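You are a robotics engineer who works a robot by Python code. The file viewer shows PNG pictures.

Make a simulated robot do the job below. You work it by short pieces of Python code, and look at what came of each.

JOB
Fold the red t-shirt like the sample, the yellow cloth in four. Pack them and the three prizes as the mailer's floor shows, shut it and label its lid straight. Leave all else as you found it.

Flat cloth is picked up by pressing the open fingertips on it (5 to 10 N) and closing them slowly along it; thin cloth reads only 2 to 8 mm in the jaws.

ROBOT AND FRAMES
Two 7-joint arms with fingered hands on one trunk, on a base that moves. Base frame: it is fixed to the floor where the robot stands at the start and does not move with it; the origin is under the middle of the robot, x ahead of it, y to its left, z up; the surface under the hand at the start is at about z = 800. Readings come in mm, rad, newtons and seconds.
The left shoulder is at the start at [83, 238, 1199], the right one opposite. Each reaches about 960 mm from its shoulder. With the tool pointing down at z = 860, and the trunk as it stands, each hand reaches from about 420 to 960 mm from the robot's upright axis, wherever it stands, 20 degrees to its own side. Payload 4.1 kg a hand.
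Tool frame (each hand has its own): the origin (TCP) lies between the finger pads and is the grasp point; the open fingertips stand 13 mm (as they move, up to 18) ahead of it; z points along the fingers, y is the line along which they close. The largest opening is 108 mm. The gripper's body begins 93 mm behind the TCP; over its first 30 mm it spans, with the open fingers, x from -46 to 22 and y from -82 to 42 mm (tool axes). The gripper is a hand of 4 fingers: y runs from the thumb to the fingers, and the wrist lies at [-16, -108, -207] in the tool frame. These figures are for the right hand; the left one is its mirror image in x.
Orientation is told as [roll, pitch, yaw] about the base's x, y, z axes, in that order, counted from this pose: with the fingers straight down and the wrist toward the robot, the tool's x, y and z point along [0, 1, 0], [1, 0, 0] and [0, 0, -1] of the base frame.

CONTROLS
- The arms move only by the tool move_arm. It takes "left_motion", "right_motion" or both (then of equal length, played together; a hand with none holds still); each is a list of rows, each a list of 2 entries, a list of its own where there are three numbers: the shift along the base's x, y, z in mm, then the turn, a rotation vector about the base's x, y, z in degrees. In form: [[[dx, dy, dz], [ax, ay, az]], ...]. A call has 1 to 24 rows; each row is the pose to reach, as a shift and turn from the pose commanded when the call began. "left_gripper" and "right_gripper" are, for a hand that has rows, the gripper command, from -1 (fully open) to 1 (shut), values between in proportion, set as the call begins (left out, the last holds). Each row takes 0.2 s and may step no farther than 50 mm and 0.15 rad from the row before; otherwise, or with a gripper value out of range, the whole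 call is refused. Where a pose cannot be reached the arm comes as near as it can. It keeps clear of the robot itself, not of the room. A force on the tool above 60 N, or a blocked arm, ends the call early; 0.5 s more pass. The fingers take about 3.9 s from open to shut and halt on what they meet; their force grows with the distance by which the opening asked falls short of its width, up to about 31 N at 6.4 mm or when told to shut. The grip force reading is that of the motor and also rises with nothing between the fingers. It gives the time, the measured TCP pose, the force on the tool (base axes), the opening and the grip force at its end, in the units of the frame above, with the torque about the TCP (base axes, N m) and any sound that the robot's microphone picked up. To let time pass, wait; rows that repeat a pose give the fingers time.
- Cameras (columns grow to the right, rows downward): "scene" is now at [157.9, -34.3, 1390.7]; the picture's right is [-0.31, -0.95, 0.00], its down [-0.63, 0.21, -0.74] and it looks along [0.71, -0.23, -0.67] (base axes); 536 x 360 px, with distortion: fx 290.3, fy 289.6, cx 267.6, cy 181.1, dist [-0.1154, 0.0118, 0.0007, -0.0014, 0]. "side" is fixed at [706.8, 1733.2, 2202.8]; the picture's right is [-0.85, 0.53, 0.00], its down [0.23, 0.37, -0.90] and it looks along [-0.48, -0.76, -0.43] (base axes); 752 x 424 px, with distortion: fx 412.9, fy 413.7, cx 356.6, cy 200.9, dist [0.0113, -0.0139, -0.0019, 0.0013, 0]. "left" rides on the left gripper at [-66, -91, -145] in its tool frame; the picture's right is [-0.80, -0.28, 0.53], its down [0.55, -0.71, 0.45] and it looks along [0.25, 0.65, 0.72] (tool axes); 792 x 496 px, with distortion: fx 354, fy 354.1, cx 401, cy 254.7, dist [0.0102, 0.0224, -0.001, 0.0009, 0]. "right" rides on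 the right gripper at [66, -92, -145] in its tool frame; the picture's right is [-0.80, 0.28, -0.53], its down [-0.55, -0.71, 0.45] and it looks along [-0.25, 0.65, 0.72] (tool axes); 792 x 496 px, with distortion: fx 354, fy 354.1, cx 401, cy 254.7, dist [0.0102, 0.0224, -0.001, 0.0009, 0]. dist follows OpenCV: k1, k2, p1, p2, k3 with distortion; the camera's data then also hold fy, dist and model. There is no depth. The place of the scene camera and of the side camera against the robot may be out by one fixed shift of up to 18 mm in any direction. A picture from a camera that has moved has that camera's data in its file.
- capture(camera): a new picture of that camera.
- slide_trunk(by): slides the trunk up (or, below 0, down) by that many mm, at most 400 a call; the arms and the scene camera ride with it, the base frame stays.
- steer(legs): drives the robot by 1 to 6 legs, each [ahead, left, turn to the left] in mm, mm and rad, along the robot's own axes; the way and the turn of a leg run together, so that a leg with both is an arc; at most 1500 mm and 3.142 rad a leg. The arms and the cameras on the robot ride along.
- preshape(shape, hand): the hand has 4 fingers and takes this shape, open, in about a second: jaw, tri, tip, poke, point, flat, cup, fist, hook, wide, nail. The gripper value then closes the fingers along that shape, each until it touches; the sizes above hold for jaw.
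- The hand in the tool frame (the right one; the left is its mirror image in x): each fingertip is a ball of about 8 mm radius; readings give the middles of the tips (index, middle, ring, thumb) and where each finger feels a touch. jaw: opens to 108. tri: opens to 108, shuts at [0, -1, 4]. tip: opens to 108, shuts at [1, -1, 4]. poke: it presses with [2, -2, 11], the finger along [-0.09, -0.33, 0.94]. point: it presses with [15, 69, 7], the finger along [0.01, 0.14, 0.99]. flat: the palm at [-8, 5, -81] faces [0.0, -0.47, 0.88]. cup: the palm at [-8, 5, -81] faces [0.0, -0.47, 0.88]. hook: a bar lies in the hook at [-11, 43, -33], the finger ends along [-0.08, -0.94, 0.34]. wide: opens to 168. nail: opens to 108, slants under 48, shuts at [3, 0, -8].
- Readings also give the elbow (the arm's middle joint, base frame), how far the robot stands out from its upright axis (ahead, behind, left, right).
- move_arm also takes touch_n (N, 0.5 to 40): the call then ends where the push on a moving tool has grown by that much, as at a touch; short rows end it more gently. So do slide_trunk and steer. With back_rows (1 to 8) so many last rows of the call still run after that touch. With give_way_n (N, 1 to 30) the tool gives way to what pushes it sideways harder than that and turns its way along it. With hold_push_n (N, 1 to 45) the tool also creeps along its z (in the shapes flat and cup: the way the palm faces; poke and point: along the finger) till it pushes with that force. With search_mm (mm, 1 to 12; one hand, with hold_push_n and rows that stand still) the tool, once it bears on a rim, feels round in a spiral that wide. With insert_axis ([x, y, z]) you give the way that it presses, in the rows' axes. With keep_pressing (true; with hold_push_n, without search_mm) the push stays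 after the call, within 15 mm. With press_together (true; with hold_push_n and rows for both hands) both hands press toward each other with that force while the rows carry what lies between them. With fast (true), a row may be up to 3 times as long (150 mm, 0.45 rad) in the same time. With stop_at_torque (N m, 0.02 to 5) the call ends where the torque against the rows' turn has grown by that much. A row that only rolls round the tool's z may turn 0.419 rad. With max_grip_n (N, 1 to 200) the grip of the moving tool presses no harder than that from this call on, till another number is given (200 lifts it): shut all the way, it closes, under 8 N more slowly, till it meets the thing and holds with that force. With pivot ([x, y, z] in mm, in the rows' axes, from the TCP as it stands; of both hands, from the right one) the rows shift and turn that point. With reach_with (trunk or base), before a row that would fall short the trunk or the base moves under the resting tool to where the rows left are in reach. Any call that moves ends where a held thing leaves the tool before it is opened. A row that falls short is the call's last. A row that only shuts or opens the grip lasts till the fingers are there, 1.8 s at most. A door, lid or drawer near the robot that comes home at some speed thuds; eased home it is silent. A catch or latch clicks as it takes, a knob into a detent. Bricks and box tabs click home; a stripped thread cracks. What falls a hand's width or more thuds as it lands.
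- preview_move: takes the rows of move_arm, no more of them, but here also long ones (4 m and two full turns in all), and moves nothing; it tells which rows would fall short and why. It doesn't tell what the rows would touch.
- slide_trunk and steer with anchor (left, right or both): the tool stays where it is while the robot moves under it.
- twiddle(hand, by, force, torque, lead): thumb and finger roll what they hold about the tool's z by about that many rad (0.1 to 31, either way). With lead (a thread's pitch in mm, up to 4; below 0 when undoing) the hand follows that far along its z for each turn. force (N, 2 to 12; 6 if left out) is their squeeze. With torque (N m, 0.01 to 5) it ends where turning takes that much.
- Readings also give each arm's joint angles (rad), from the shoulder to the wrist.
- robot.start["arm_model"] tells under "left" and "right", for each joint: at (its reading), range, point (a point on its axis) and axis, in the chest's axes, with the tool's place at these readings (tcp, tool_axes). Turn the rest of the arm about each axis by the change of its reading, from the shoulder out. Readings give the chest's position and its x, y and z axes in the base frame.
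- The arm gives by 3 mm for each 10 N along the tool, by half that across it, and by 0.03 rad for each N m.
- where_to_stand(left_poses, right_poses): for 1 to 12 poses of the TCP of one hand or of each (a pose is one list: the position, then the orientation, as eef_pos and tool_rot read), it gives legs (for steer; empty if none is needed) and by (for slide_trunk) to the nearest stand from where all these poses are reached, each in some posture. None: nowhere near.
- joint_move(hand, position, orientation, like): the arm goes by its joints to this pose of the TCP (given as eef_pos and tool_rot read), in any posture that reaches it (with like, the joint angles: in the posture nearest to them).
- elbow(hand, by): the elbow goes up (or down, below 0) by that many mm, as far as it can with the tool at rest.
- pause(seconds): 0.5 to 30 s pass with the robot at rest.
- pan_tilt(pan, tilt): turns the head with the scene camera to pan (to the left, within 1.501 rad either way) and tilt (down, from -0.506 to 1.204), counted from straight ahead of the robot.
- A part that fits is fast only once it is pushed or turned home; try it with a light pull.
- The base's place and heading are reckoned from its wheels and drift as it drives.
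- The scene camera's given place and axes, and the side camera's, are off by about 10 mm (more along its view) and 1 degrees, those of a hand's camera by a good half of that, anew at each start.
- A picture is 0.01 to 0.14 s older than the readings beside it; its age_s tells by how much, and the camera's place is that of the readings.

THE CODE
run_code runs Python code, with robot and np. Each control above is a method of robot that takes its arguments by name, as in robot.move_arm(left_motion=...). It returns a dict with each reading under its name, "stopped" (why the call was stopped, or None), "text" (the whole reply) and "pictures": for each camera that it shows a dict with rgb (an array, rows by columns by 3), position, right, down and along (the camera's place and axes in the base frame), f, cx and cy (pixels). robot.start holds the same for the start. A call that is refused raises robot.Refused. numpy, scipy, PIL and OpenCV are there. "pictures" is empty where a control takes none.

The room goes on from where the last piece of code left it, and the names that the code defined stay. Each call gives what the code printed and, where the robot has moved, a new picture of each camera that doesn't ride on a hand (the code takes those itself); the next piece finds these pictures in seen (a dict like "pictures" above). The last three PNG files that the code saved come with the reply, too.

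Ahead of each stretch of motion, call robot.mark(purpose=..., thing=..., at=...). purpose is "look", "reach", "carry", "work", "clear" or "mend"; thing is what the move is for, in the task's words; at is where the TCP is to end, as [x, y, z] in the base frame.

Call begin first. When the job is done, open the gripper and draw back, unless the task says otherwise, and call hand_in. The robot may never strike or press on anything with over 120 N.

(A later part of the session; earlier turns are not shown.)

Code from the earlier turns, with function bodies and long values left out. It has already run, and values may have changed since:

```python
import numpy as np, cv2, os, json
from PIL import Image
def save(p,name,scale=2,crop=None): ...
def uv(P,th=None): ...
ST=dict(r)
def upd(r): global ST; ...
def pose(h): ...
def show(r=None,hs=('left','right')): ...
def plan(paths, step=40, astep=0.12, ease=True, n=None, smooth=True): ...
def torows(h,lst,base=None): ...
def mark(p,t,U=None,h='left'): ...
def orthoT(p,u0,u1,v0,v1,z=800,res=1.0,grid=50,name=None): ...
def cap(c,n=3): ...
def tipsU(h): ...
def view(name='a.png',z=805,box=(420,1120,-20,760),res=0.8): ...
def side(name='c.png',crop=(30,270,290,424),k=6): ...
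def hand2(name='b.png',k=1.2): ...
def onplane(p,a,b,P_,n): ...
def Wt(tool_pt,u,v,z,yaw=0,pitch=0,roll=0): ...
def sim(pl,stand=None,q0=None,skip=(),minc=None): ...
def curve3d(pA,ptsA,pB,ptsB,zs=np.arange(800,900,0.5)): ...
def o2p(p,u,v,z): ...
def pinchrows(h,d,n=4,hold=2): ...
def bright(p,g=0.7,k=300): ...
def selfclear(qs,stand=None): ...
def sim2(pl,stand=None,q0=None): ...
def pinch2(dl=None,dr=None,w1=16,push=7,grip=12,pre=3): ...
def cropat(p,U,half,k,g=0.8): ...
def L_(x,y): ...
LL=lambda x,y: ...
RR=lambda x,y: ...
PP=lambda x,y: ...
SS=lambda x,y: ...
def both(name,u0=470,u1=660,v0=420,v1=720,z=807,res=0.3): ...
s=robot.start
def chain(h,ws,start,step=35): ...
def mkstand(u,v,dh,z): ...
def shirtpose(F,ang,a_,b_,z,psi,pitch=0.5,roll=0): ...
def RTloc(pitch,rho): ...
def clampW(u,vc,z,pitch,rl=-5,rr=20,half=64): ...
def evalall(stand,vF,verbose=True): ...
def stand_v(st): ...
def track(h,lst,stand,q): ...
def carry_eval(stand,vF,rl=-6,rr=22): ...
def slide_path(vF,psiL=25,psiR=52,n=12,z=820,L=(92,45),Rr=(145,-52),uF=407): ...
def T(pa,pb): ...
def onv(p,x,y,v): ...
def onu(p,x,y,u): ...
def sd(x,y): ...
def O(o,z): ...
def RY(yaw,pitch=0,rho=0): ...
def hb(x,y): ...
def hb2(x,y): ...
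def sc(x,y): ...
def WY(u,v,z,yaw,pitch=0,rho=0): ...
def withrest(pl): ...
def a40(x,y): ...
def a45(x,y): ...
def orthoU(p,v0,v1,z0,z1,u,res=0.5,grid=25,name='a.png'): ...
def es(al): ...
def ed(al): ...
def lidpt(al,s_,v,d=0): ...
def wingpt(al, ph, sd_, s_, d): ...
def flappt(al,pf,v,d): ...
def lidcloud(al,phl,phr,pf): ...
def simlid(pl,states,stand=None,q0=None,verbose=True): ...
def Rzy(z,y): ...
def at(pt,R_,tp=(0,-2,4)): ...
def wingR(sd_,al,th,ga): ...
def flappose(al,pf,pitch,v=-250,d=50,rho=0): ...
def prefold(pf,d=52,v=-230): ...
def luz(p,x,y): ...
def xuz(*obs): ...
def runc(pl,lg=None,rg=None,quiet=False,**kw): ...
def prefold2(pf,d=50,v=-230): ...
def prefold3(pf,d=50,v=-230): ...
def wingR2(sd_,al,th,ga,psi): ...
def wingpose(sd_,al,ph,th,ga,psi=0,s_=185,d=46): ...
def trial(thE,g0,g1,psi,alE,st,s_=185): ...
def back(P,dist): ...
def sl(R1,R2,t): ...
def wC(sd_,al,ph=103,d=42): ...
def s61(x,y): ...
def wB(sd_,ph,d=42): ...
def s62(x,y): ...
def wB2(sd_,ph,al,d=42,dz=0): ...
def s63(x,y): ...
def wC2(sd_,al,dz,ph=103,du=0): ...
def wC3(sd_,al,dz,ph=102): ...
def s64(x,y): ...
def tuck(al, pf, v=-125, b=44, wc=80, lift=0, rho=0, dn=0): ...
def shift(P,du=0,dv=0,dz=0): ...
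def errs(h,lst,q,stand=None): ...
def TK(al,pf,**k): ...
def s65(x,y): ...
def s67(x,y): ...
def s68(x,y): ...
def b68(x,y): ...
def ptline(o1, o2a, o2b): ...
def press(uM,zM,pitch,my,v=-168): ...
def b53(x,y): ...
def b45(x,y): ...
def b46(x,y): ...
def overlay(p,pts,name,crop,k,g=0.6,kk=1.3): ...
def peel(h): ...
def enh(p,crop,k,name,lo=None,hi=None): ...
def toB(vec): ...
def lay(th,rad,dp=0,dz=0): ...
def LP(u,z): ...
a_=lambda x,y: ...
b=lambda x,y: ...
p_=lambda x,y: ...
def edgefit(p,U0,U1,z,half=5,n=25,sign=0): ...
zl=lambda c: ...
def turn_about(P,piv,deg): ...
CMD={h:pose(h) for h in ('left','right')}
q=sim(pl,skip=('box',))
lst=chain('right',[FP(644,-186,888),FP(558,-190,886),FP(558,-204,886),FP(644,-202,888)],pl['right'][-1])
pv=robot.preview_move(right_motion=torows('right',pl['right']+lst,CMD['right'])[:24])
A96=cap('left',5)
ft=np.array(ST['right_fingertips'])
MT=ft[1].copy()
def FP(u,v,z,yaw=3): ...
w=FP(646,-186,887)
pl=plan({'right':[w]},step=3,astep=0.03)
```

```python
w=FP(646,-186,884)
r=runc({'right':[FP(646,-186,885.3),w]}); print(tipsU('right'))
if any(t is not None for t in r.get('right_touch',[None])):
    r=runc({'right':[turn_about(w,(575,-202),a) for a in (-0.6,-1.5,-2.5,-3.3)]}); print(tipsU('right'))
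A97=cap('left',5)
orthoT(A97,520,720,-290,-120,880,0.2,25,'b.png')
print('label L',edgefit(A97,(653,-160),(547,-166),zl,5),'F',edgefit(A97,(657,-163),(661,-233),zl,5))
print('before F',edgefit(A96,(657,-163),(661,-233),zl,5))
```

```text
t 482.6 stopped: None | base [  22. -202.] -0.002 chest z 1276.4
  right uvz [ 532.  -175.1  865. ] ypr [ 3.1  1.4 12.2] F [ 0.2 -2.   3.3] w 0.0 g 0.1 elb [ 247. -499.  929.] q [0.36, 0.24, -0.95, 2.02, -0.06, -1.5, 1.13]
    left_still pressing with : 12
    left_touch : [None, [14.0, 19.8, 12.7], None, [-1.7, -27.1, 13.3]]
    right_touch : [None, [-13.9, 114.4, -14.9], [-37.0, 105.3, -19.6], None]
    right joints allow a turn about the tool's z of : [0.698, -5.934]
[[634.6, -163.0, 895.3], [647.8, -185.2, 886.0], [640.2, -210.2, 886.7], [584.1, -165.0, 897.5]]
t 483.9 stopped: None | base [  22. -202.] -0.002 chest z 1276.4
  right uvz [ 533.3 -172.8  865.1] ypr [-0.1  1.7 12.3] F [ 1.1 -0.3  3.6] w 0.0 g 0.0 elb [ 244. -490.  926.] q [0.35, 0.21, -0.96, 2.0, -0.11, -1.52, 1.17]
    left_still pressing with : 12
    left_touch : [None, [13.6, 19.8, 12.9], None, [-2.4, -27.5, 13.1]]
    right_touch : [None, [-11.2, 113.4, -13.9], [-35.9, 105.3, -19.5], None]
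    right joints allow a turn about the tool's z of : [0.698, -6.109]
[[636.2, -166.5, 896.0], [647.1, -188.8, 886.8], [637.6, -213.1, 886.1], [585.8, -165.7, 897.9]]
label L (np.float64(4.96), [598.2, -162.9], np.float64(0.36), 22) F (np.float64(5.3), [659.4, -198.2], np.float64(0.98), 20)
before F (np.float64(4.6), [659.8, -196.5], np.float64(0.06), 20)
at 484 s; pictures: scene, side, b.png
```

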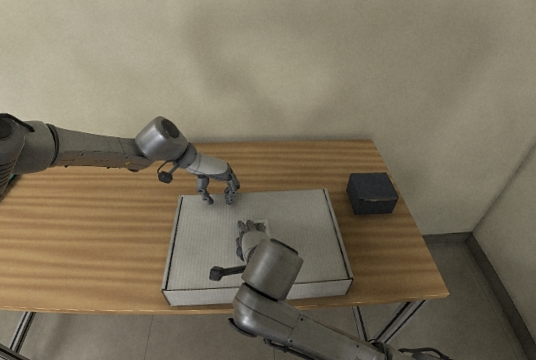

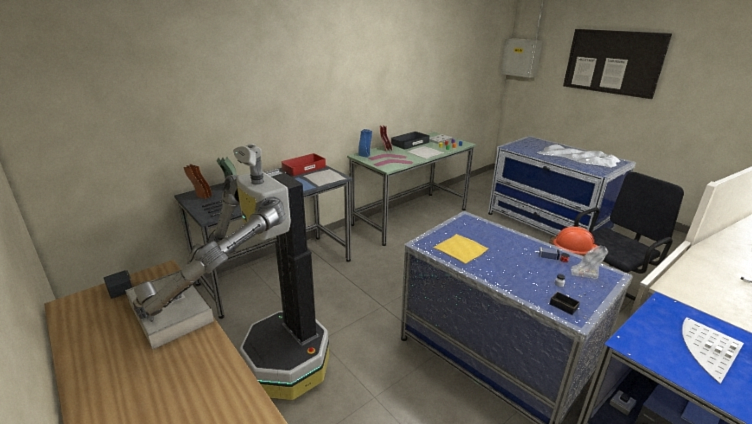

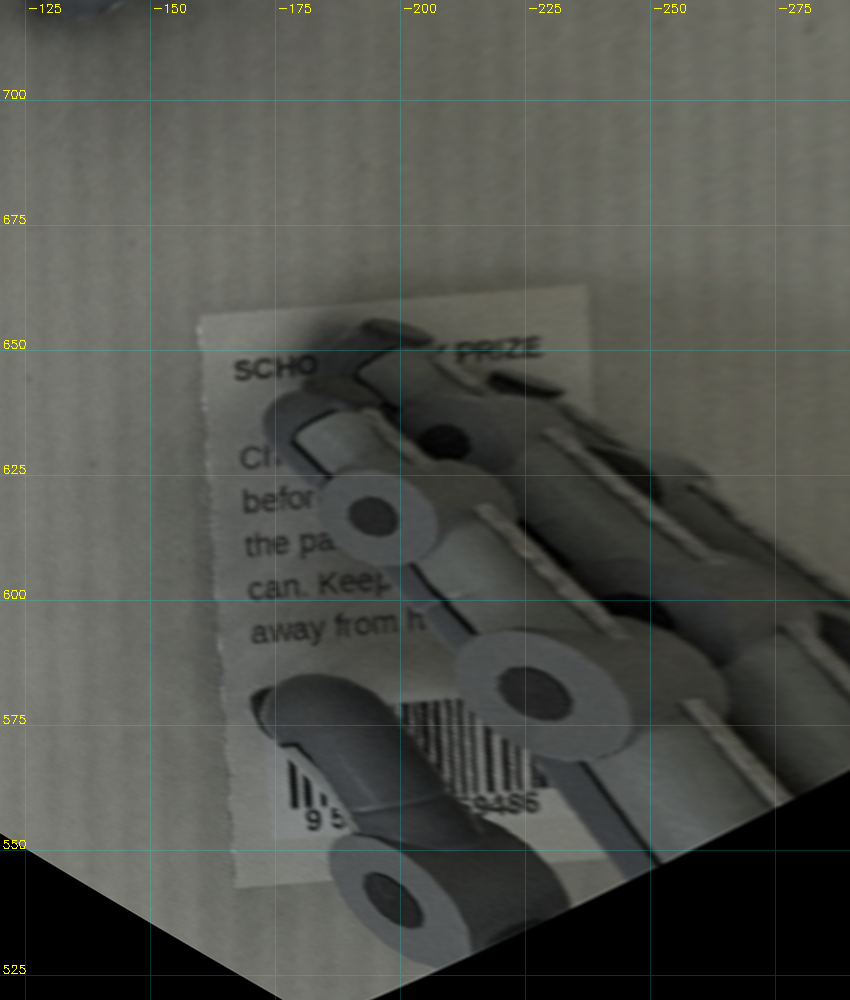

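```python
def FQ(u,v,depth): return FP(u,v,886.3+(u-645)*0.021-depth,0)
mark('work','label',list(uv(FQ(562,-203,8)[0])))
r=runc({'right':[FQ(647,-191,4.5),FQ(648,-194,7),FQ(649,-197,8.5)]}); print(tipsU('right'))
A98=cap('left',3); print('label L',edgefit(A98,(653,-160),(547,-166),zl,5))
Fz=uv(r['right_contact_force'])[2]
if 5<Fz<16:
    us=[645,636,624,611,598,585,573,565,561]
    r=runc({'right':[FQ(u,-197+(u-649)*0.078,8.5) for u in us]}); print(tipsU('right'))
A99=cap('left',5)
orthoT(A99,520,780,-290,-120,880,0.25,25,'b.png')
print('label L',edgefit(A99,(653,-160),(590,-163),zl,5),'F',edgefit(A99,(657,-163),(661,-233),zl,5))
```

```text
t 485.0 stopped: None | base [  22. -202.] -0.002 chest z 1276.5
  right uvz [ 534.4 -178.2  861.6] ypr [ 0.6  2.4 12. ] F [-0.4  2.3  6.9] w 0.0 g 0.1 elb [ 242. -497.  926.] q [0.34, 0.23, -0.96, 2.0, -0.11, -1.49, 1.16]
    left_still pressing with : 12
    left_touch : [[-12.0, 23.4, 12.7], [13.8, 19.8, 12.7], None, [-2.4, -27.0, 13.2]]
    right_touch : [None, [-10.9, 115.2, -16.4], [-35.0, 105.1, -20.7], None]
    right joints allow a turn about the tool's z of : [0.698, -6.109]
[[636.8, -170.5, 893.7], [648.0, -191.3, 886.5], [639.5, -216.2, 884.8], [586.3, -170.3, 895.0]]
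label L (np.float64(4.7), [598.2, -163.0], np.float64(0.35), 24)
t 486.4 stopped: stopped in row 4 (left hand): the held thing left the tool; the commanded pose is now the measured one | base [  22. -202.] -0.002 chest z 1276.4
  right uvz [ 512.  -183.2  862. ] ypr [ 0.3  3.2 11.7] F [ 2.1 -2.   5.9] w 0.0 g 0.0 elb [ 226. -503.  921.] q [0.3, 0.24, -1.0, 2.06, -0.17, -1.52, 1.18]
    left_still pressing with : 12
    left_touch : [[-9.5, 26.8, 13.3], [13.4, 21.6, 13.9], None, [-1.9, -29.5, 13.6]]
    right_touch : [None, [-13.3, 112.7, -13.7], [-37.7, 104.1, -19.3], None]
    right joints allow a turn about the tool's z of : [0.698, -6.109]
    stopped in row 4 (left hand) : the held thing left the tool; the commanded pose is now the measured one
[[614.0, -175.9, 895.5], [624.5, -200.2, 885.7], [616.0, -223.7, 884.6], [563.5, -175.4, 896.1]]
label L (np.float64(4.38), [620.5, -161.2], np.float64(0.23), 24) F (np.float64(4.65), [659.9, -197.9], np.float64(0.04), 25)
at 486 s; pictures: scene, side, b.png
```

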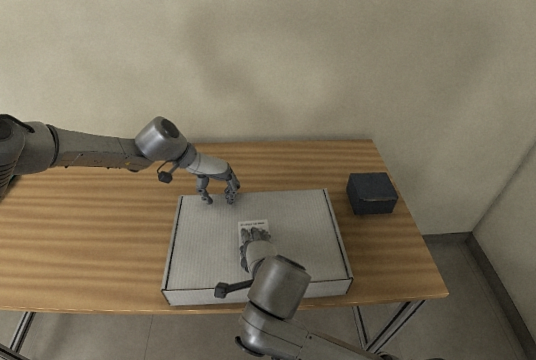

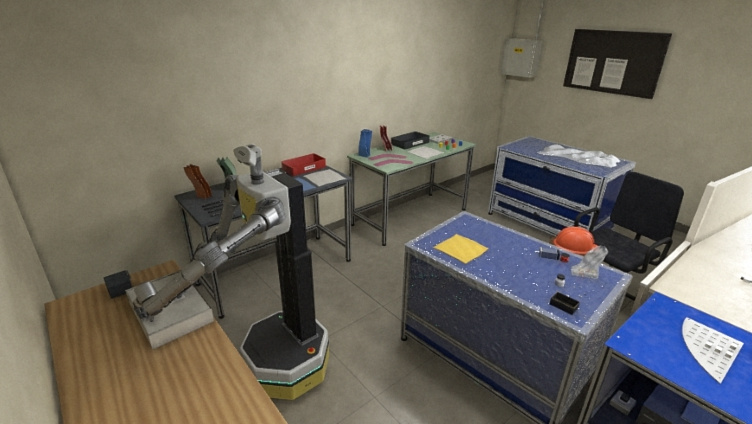

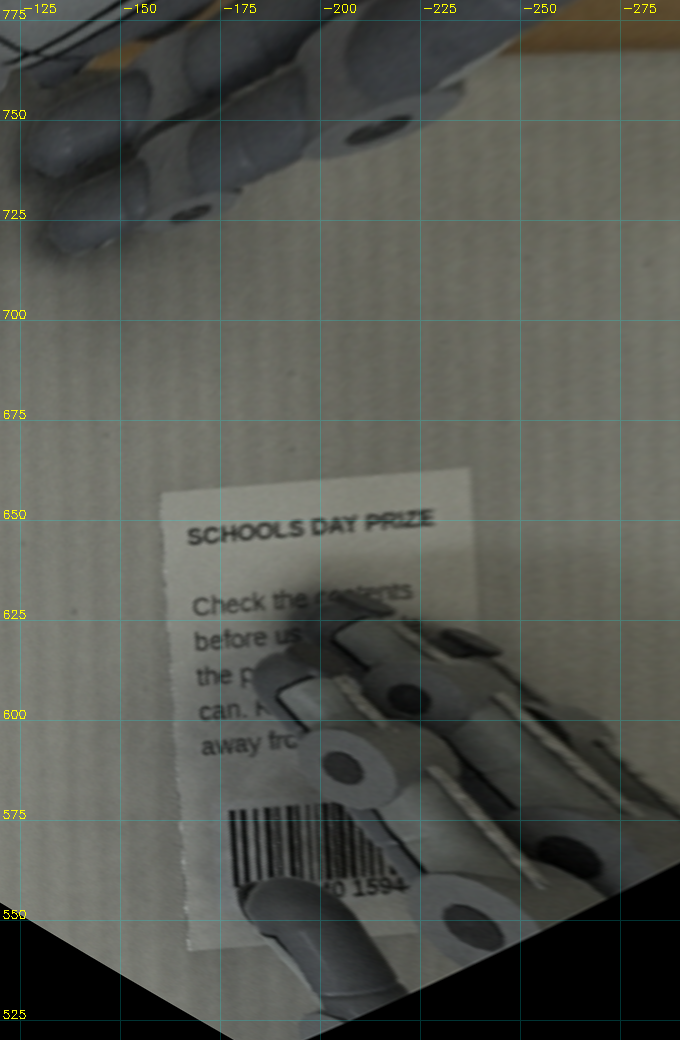

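```python
us=[620,611,599,586,574,566,562]
rows=[FQ(u,-197+(u-649)*0.078,10) for u in us]
rows+=[FQ(561,-198,10),FQ(561,-190,10),FQ(562,-183,9.5),FQ(566,-178.5,9)]
rows+=[FQ(u,-171.5+(u-645)*0.078,8.5) for u in (574,586,600,614,628,639,646,649)]
mark('work','label',list(uv(rows[-1][0])))
r=runc({'right':rows}); print(tipsU('right'))
A100=cap('left',5)
orthoT(A100,520,780,-290,-120,880,0.25,25,'b.png')
```

```text
t 490.7 stopped: None | base [  22. -202.] -0.002 chest z 1276.2
  right uvz [ 534.1 -153.5  862.2] ypr [-0.1  2.9 12.4] F [-6.5 -0.  11. ] w 0.0 g 0.1 elb [ 261. -487.  933.] q [0.4, 0.22, -1.02, 1.96, -0.12, -1.5, 1.25]
    left_still pressing with : 12
    left_touch : [None, [14.4, 20.3, 13.0], None, [-3.2, -25.6, 11.9]]
    right_touch : [None, [-14.4, 114.4, -15.2], [-37.2, 105.4, -20.0], None]
    right joints allow a turn about the tool's z of : [0.698, -1.571]
[[636.4, -147.1, 895.3], [646.6, -169.2, 884.7], [637.5, -193.3, 884.0], [585.9, -146.4, 896.1]]
at 491 s; pictures: scene, side, b.png
```

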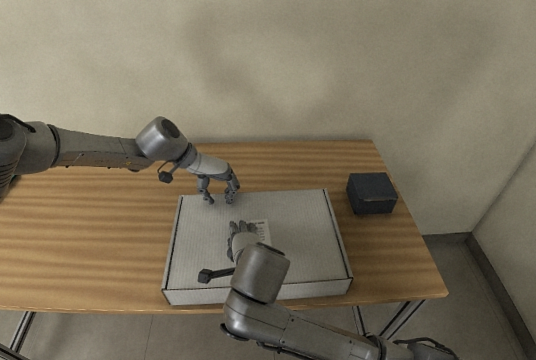

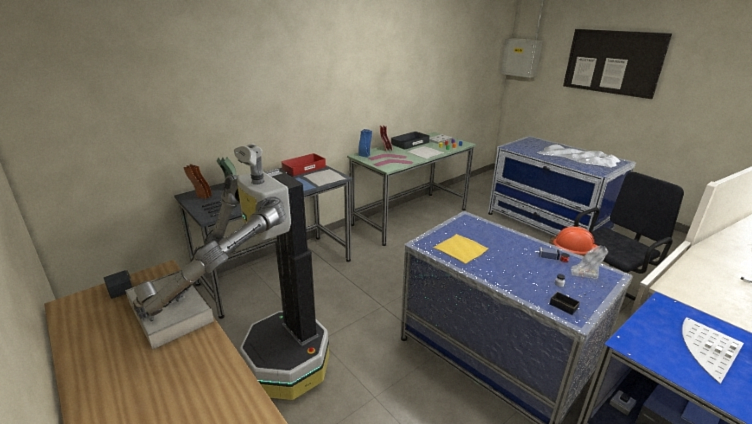

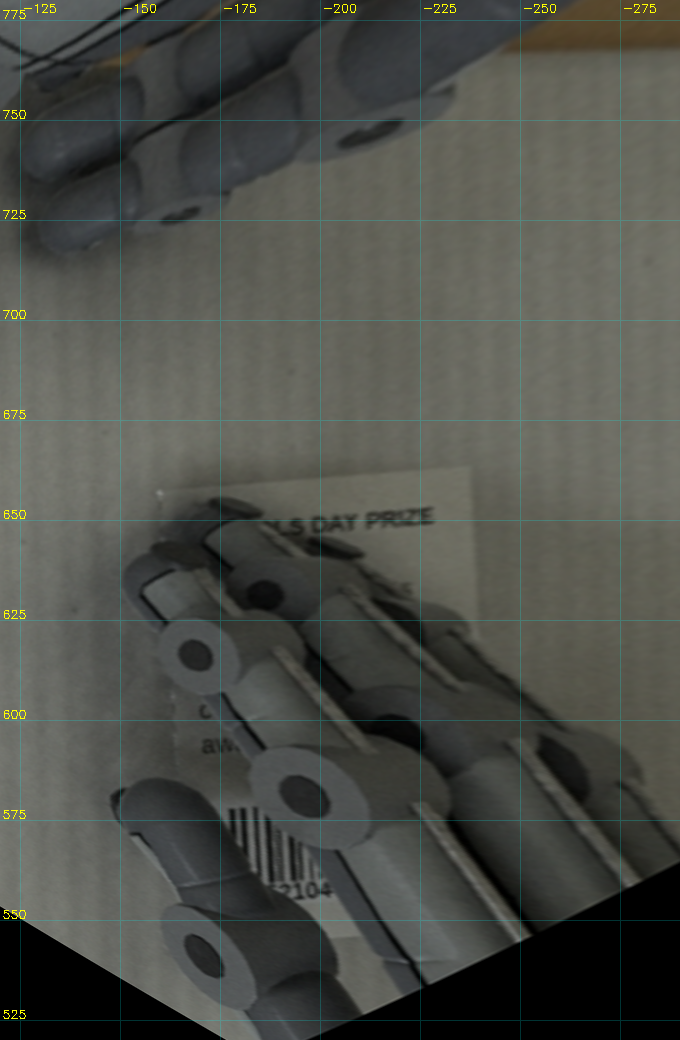

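```python
CMD['left']=pose('left')
cR=CMD['right']; cL=CMD['left']
pl=plan({'right':[shift(cR,-3,-2,38),WY(520,-270,950,0,3,8),WY(505,-440,965,0,2,3),WY(490,-570,965,0,0,0)],
         'left':[shift(cL,-1,1,32),WY(700,-40,975,-70,0,0),WY(640,70,1005,-52,0,0),WY(570,160,1010,-35,0,0)]},step=36)
q=sim(pl,skip=('box',)); sim2(pl)
print(errs('right',pl['right'],np.array(ST['right_joint angles']))[0])
pv=robot.preview_move(right_motion=torows('right',pl['right'],CMD['right']),left_motion=torows('left',pl['left'],CMD['left'])); print(pv['text'][:500])
```

```text
right rows 15 maxerr 10 q [-0.04, 1.02, -0.21, 2.45, 0.56, -1.4, 0.82] elb [ 109. -765. 1071.] {}
left rows 15 maxerr 0 q [1.76, 1.56, -2.36, 1.87, -0.83, 0.22, 2.47] elb [ 255.  369. 1412.] {}
self (129, 'hand', 'hand', 0)
[0, 0, 0, 0, 0, 0, 0, 0, 0, 8, 10, 6, 0, 0, 0]
every row is in reach
left fingertips at the last pose, as now bent (base frame): [[567.0, 199.0, 1000.0], [574.0, 215.0, 1000.0], [584.0, 231.0, 1003.0], [532.0, 229.0, 1001.0]]
right fingertips at the last pose, as now bent (base frame): [[647.0, -495.0, 988.0], [659.0, -519.0, 981.0], [652.0, -542.0, 986.0], [596.0, -499.0, 992.0]]
at 491 s; pictures: scene, side
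```

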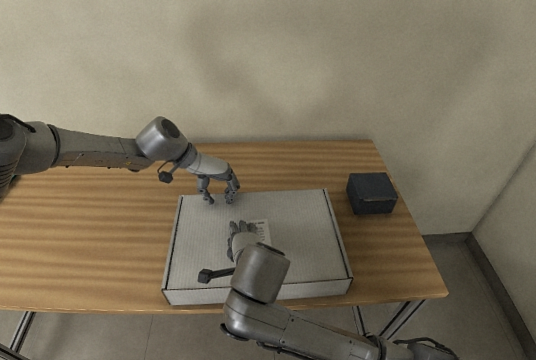

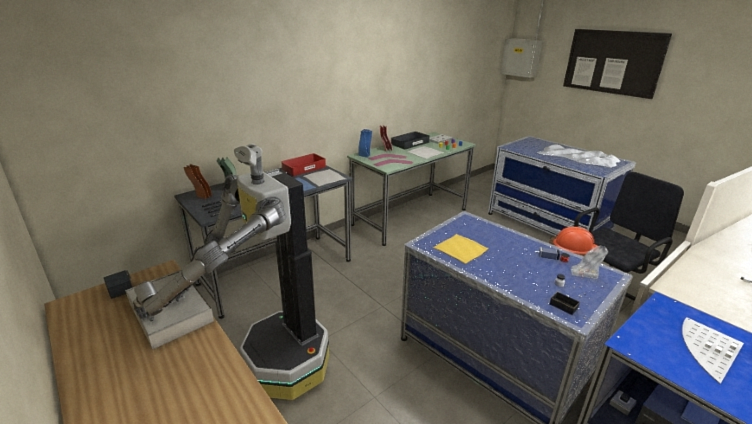

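```python
pl=plan({'right':[shift(cR,-6,-2,38),WY(530,-270,938,0,3,8),WY(530,-440,945,0,2,3),WY(515,-575,950,0,0,0)],
         'left':[shift(cL,-1,1,32),WY(700,-40,975,-70,0,0),WY(640,70,1000,-52,0,0),WY(580,160,1000,-35,0,0)]},step=36)
print(errs('right',pl['right'],np.array(ST['right_joint angles']))[0])
mark('clear','mailer',[515,-575,950])
r=runc(pl,lg=-1,rg=-1)
P101=cap('scene',8); save(P101,'a.png',3)
orthoT(P101,430,860,-660,60,882,0.5,50,'b.png')
A101=cap('left',4); save(A101,'c.png',1.6)
```

```text
[0, 0, 0, 0, 0, 0, 0, 0, 0, 0, 0, 0, 0, 0, 0]
t 494.3 stopped: None | base [  22. -202.] -0.002 chest z 1276.4
  right uvz [ 515.  -575.   947.9] ypr [-0.3 -1.1  0.5] F [ 1.7 -1.1 -0.7] w 0.0 g 0.0 elb [ 127. -769. 1076.] q [0.02, 1.04, -0.28, 2.37, 0.57, -1.35, 0.83]
  left uvz [579.8 160.3 994.2] ypr [-34.8   0.2  -0.3] F [ 1.1 -0.6  0.8] w 105.8 g 0.0 elb [ 267.  361. 1411.] q [1.77, 1.51, -2.44, 1.87, -0.56, 0.13, 2.2]
    left joints allow a turn about the tool's z of : [5.934, 0.0]
    right joints allow a turn about the tool's z of : [0.873, -4.189]
at 494 s; pictures: scene, side, a.png, b.png, c.png
```

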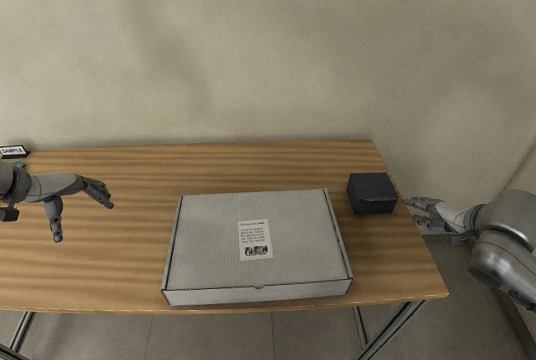

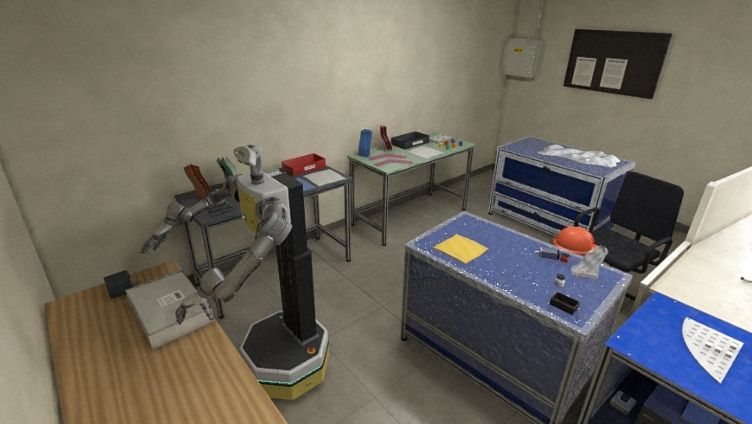

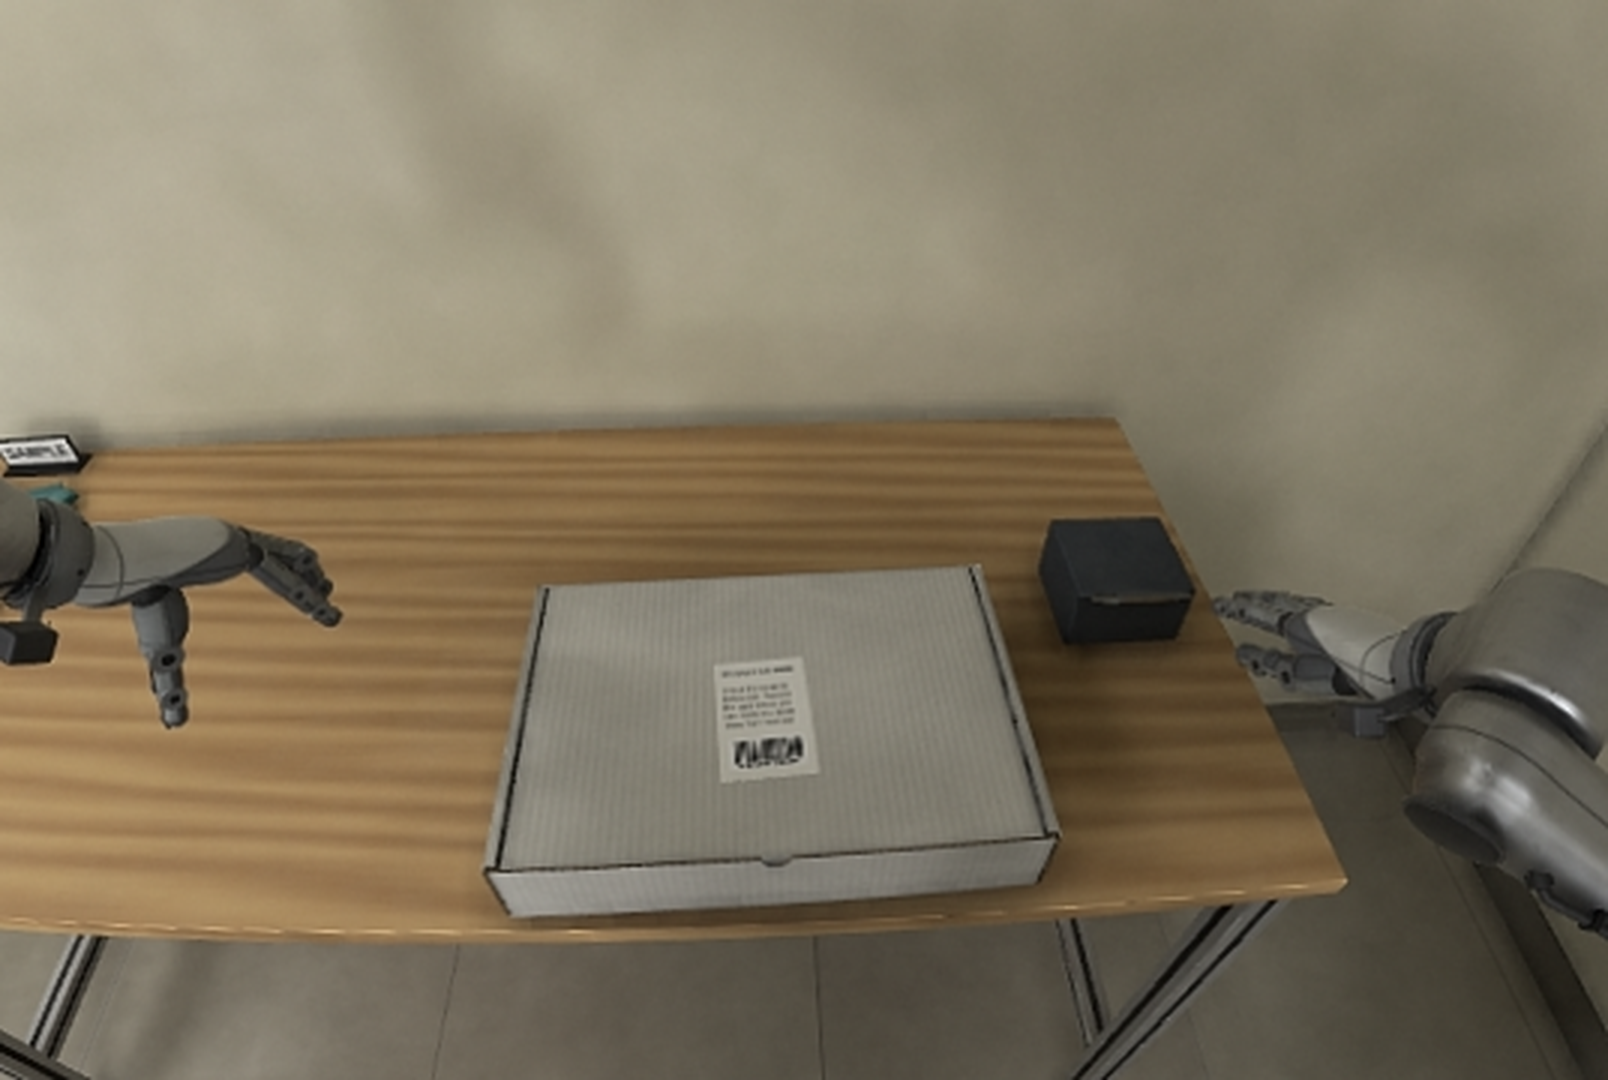

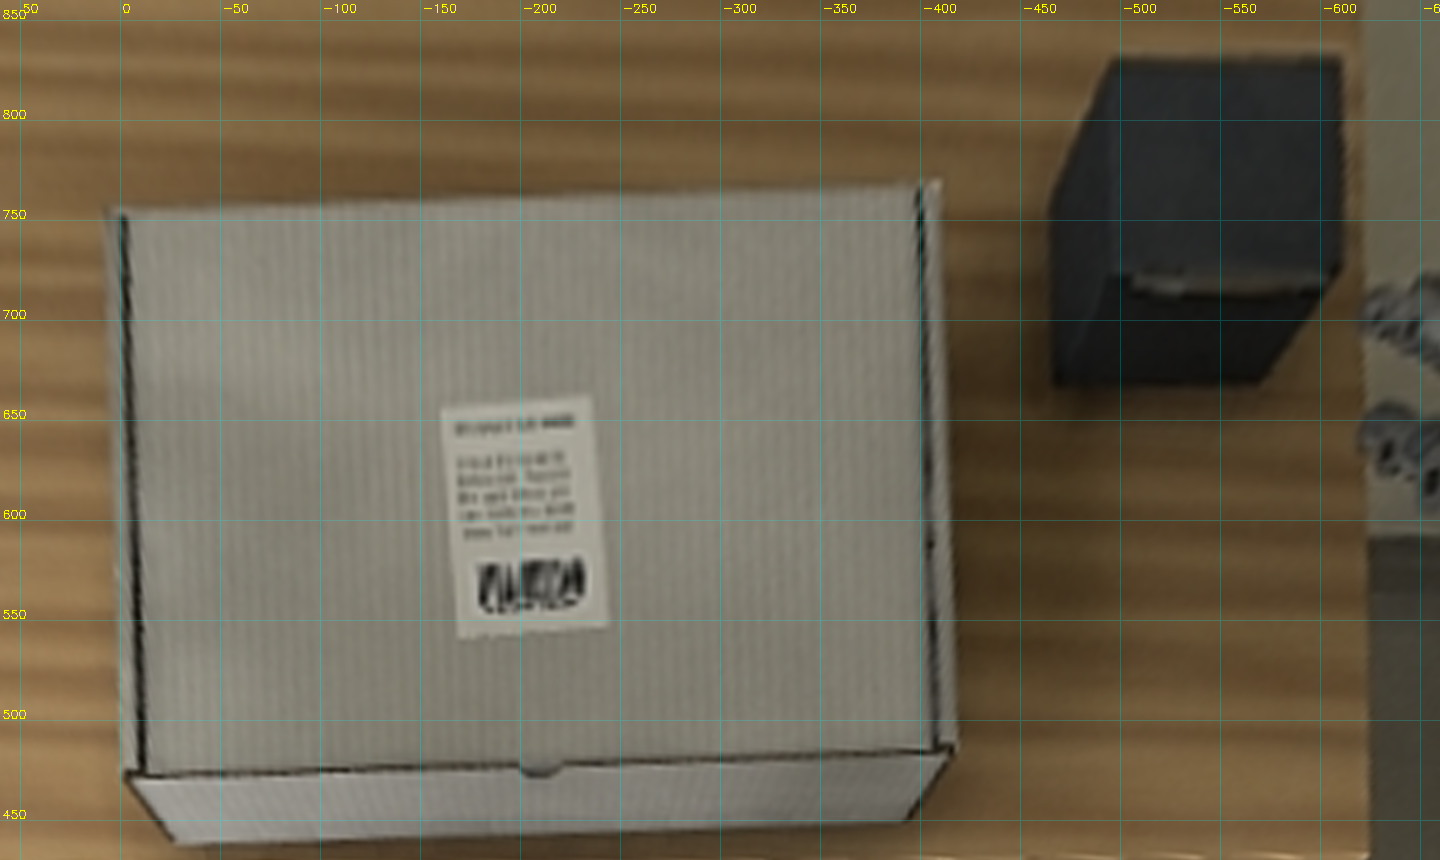

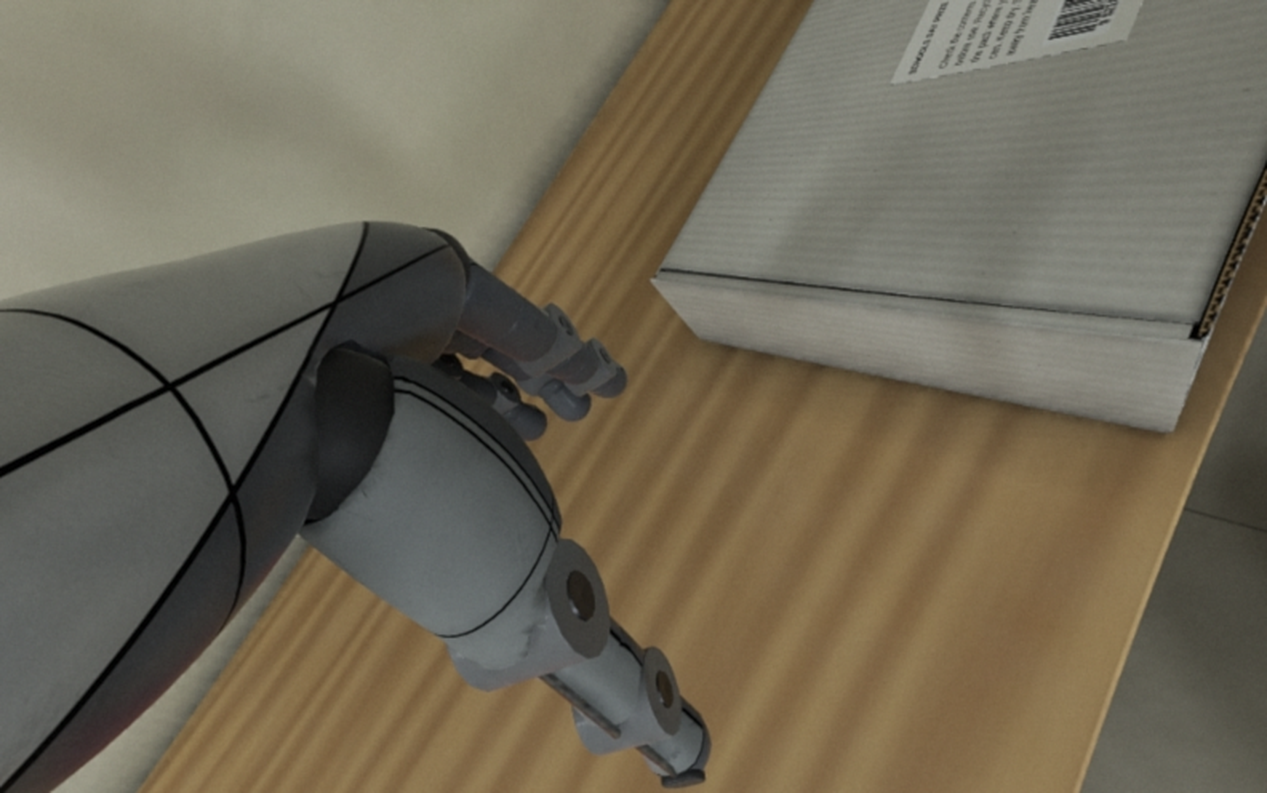

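```python
mark('clear','mailer',h='right')
r=upd(robot.preshape(shape='jaw',hand='right')); show(r)
P102=cap('scene',8)
print('label',[edgefit(P102,*e,zl,4)[0] for e in (((653,-161),(546,-168)),((659,-236),(551,-244)),((657,-164),(661,-233)),((541,-172),(547,-241)))])
print('lid back',edgefit(P102,(755,-20),(766,-385),884,6,60))
S1=cap('side',4); S0=s['pictures']['side']
im=np.hstack([S0['rgb'],S1['rgb']]); Image.fromarray(im).save('a.png')
im=np.hstack([S0['rgb'][250:424,30:330],S1['rgb'][250:424,30:330]]); save(im,'b.png',2.6)
```

```text
t 495.2 stopped: None | base [  22. -202.] -0.002 chest z 1276.4
  left uvz [579.6 160.7 994.3] ypr [-34.8   0.1  -0.3] F [ 2.  -0.4 -0.3] w 105.8 g 0.0 elb [ 266.  361. 1411.] q [1.77, 1.51, -2.44, 1.87, -0.56, 0.14, 2.2]
  right uvz [ 514.7 -574.8  948.5] ypr [-0.3 -1.1  0.5] F [ 1.7 -1.1 -0.7] w 106.0 g 0.1 elb [ 127. -769. 1076.] q [0.02, 1.04, -0.28, 2.37, 0.57, -1.35, 0.83]
label [np.float64(4.45), np.float64(4.77), np.float64(4.62), np.float64(3.84)]
lid back (np.float64(1.65), [759.3, -210.8], np.float64(0.47), 57)
at 495 s; pictures: scene, side, a.png, b.png
```

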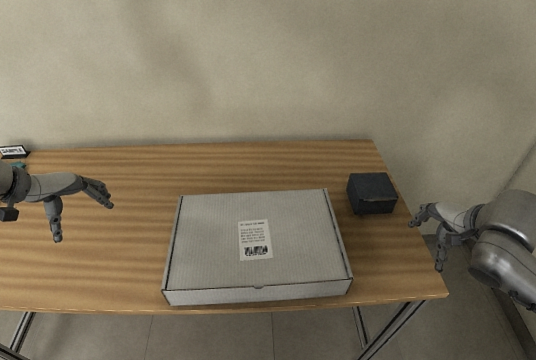

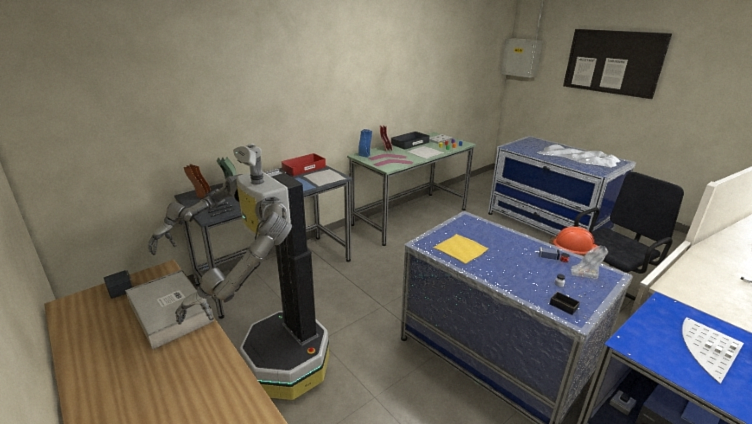

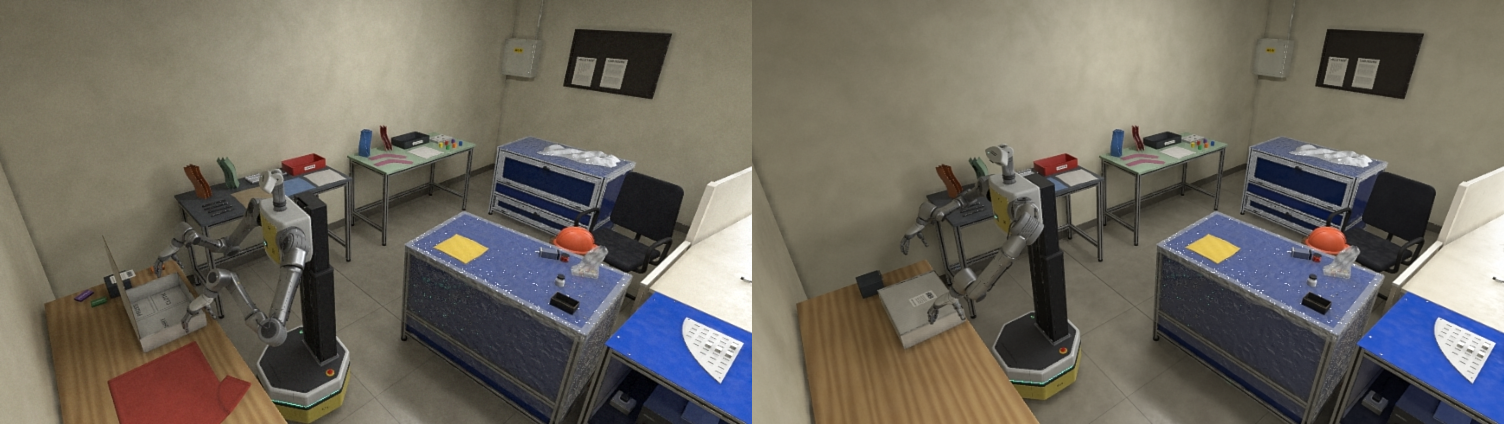

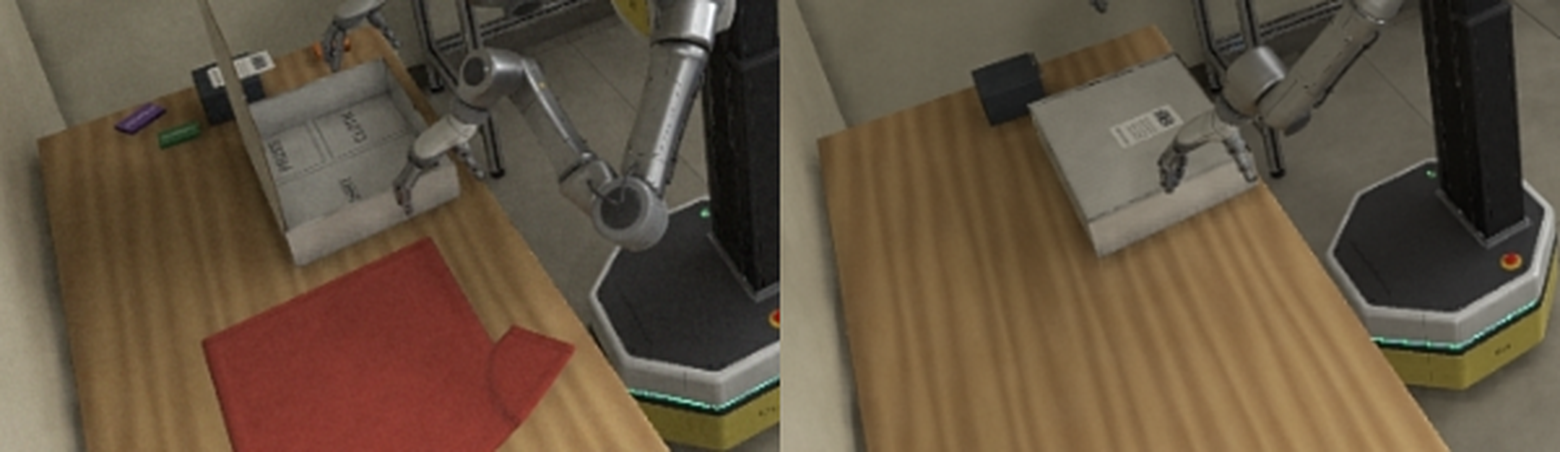

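```python
cands=[]
for k,v in list(globals().items()):
    if isinstance(v,dict) and 'rgb' in v and isinstance(v['rgb'],np.ndarray) and v['rgb'].shape[:2]==(360,536):
        a=v['rgb'].astype(int); y=((a[...,0]>110)&(a[...,1]>0.72*a[...,0])&(a[...,2]<0.36*a[...,0])).sum()
        cands.append((k,int(y)))
print(cands)
ys=[k for k,y in cands if y>300]
sel=[ys[0],ys[len(ys)//3],ys[2*len(ys)//3],ys[-1]] if ys else []
print(sel)
if sel:
    ims=[globals()[k]['rgb'] for k in sel]
    save(np.vstack([np.hstack(ims[:2]),np.hstack(ims[2:])]),'a.png',1.5)
save(s['pictures']['scene'],'b.png',2)
```

```text
[('p', 0), ('P1', 1185), ('P2', 1733), ('P1c', 1185), ('P2c', 1733), ('P4', 732), ('P5', 725), ('P0c', 4), ('P7', 1879), ('P8', 1750), ('P9', 1914), ('P10', 1908), ('P11', 1447), ('P12', 1454), ('P13', 1886), ('P15', 67), ('P16', 1044), ('P18', 1907), ('P19', 317), ('P20', 1778), ('P21', 1173), ('P23', 106), ('P30', 2860), ('P31', 2094), ('P32', 124), ('P33', 451), ('P40', 276), ('P45', 18), ('P55', 0), ('P56', 0), ('P57', 434), ('P58', 376), ('P59', 293), ('P60', 164), ('P61', 5), ('P62', 196), ('P64', 0), ('P65', 0), ('P66', 0), ('P67', 0), ('P68', 0), ('P69', 0), ('P70', 0), ('P71', 0), ('P72', 0), ('P80', 0), ('P81', 1), ('P85', 0), ('P89', 0), ('P91', 0), ('P92', 0), ('P95', 0), ('P96', 0), ('P101', 0), ('P102', 0)]
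['P1', 'P8', 'P19', 'P58']
at 495 s; pictures: a.png, b.png
```

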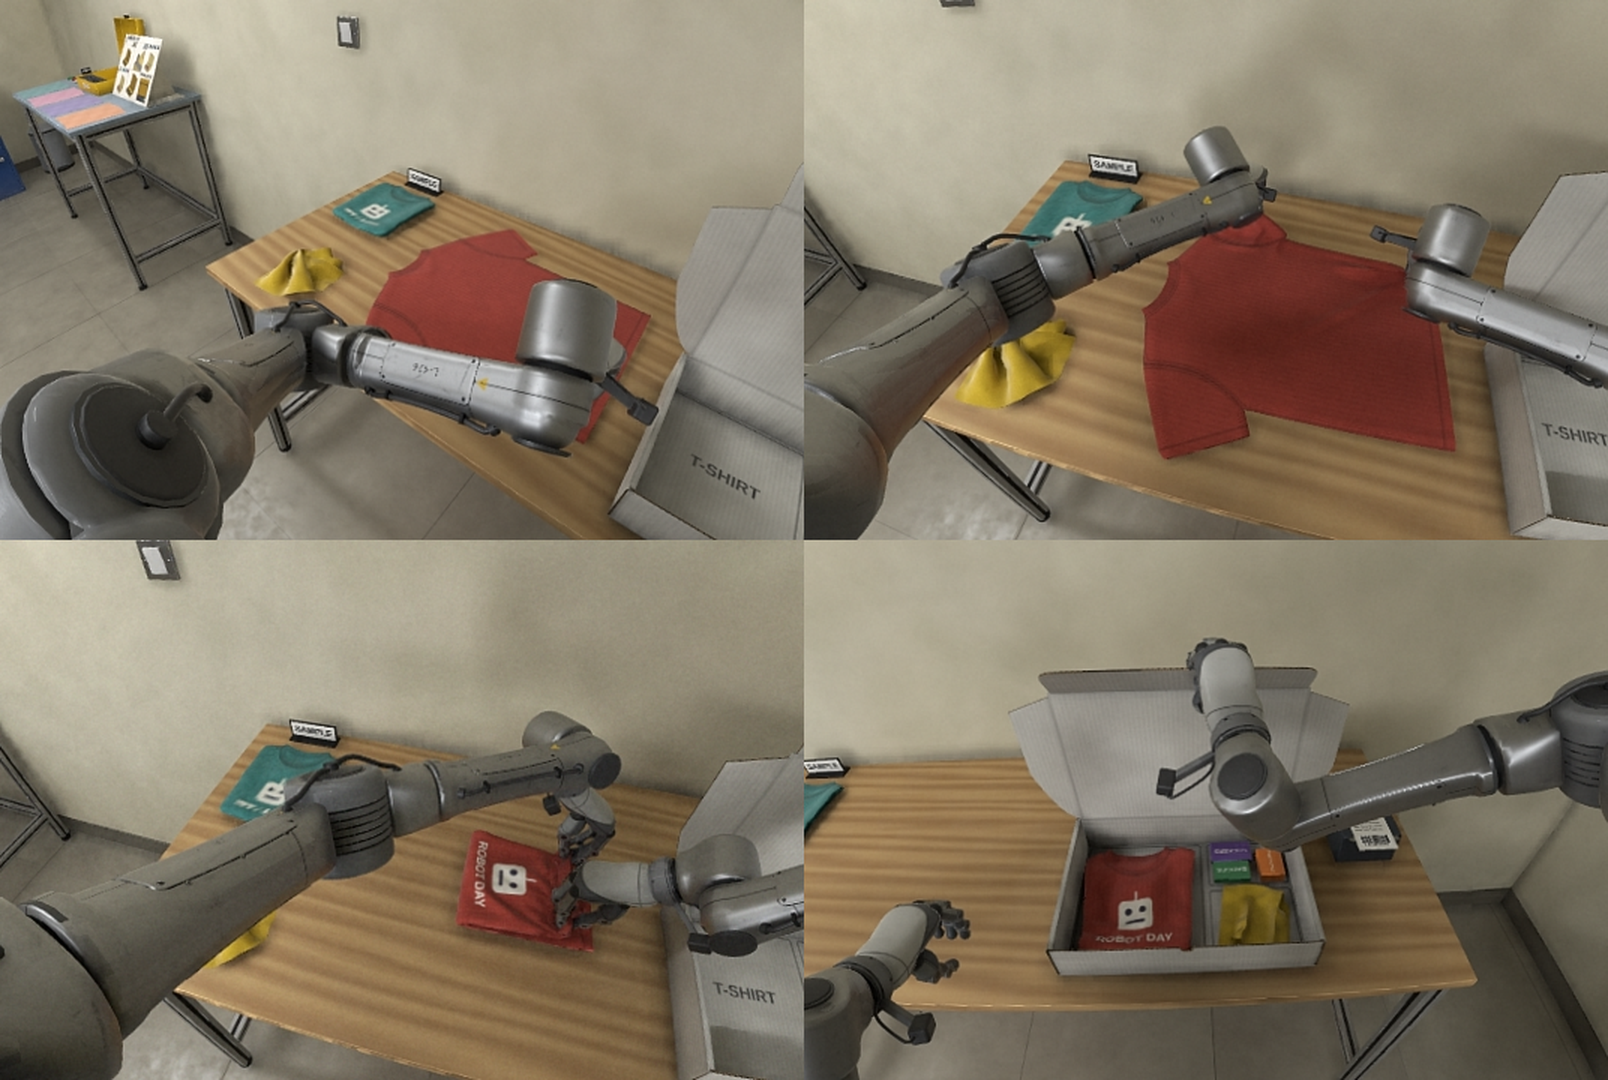

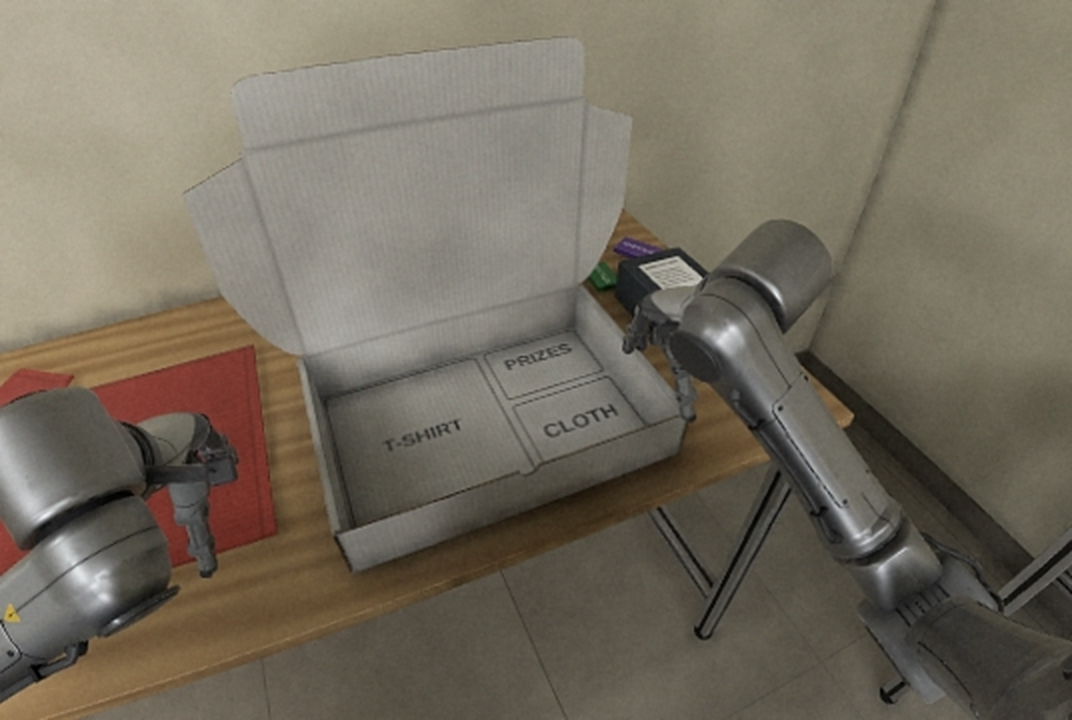

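Request:
hand_in()

```text
Handed in.
```

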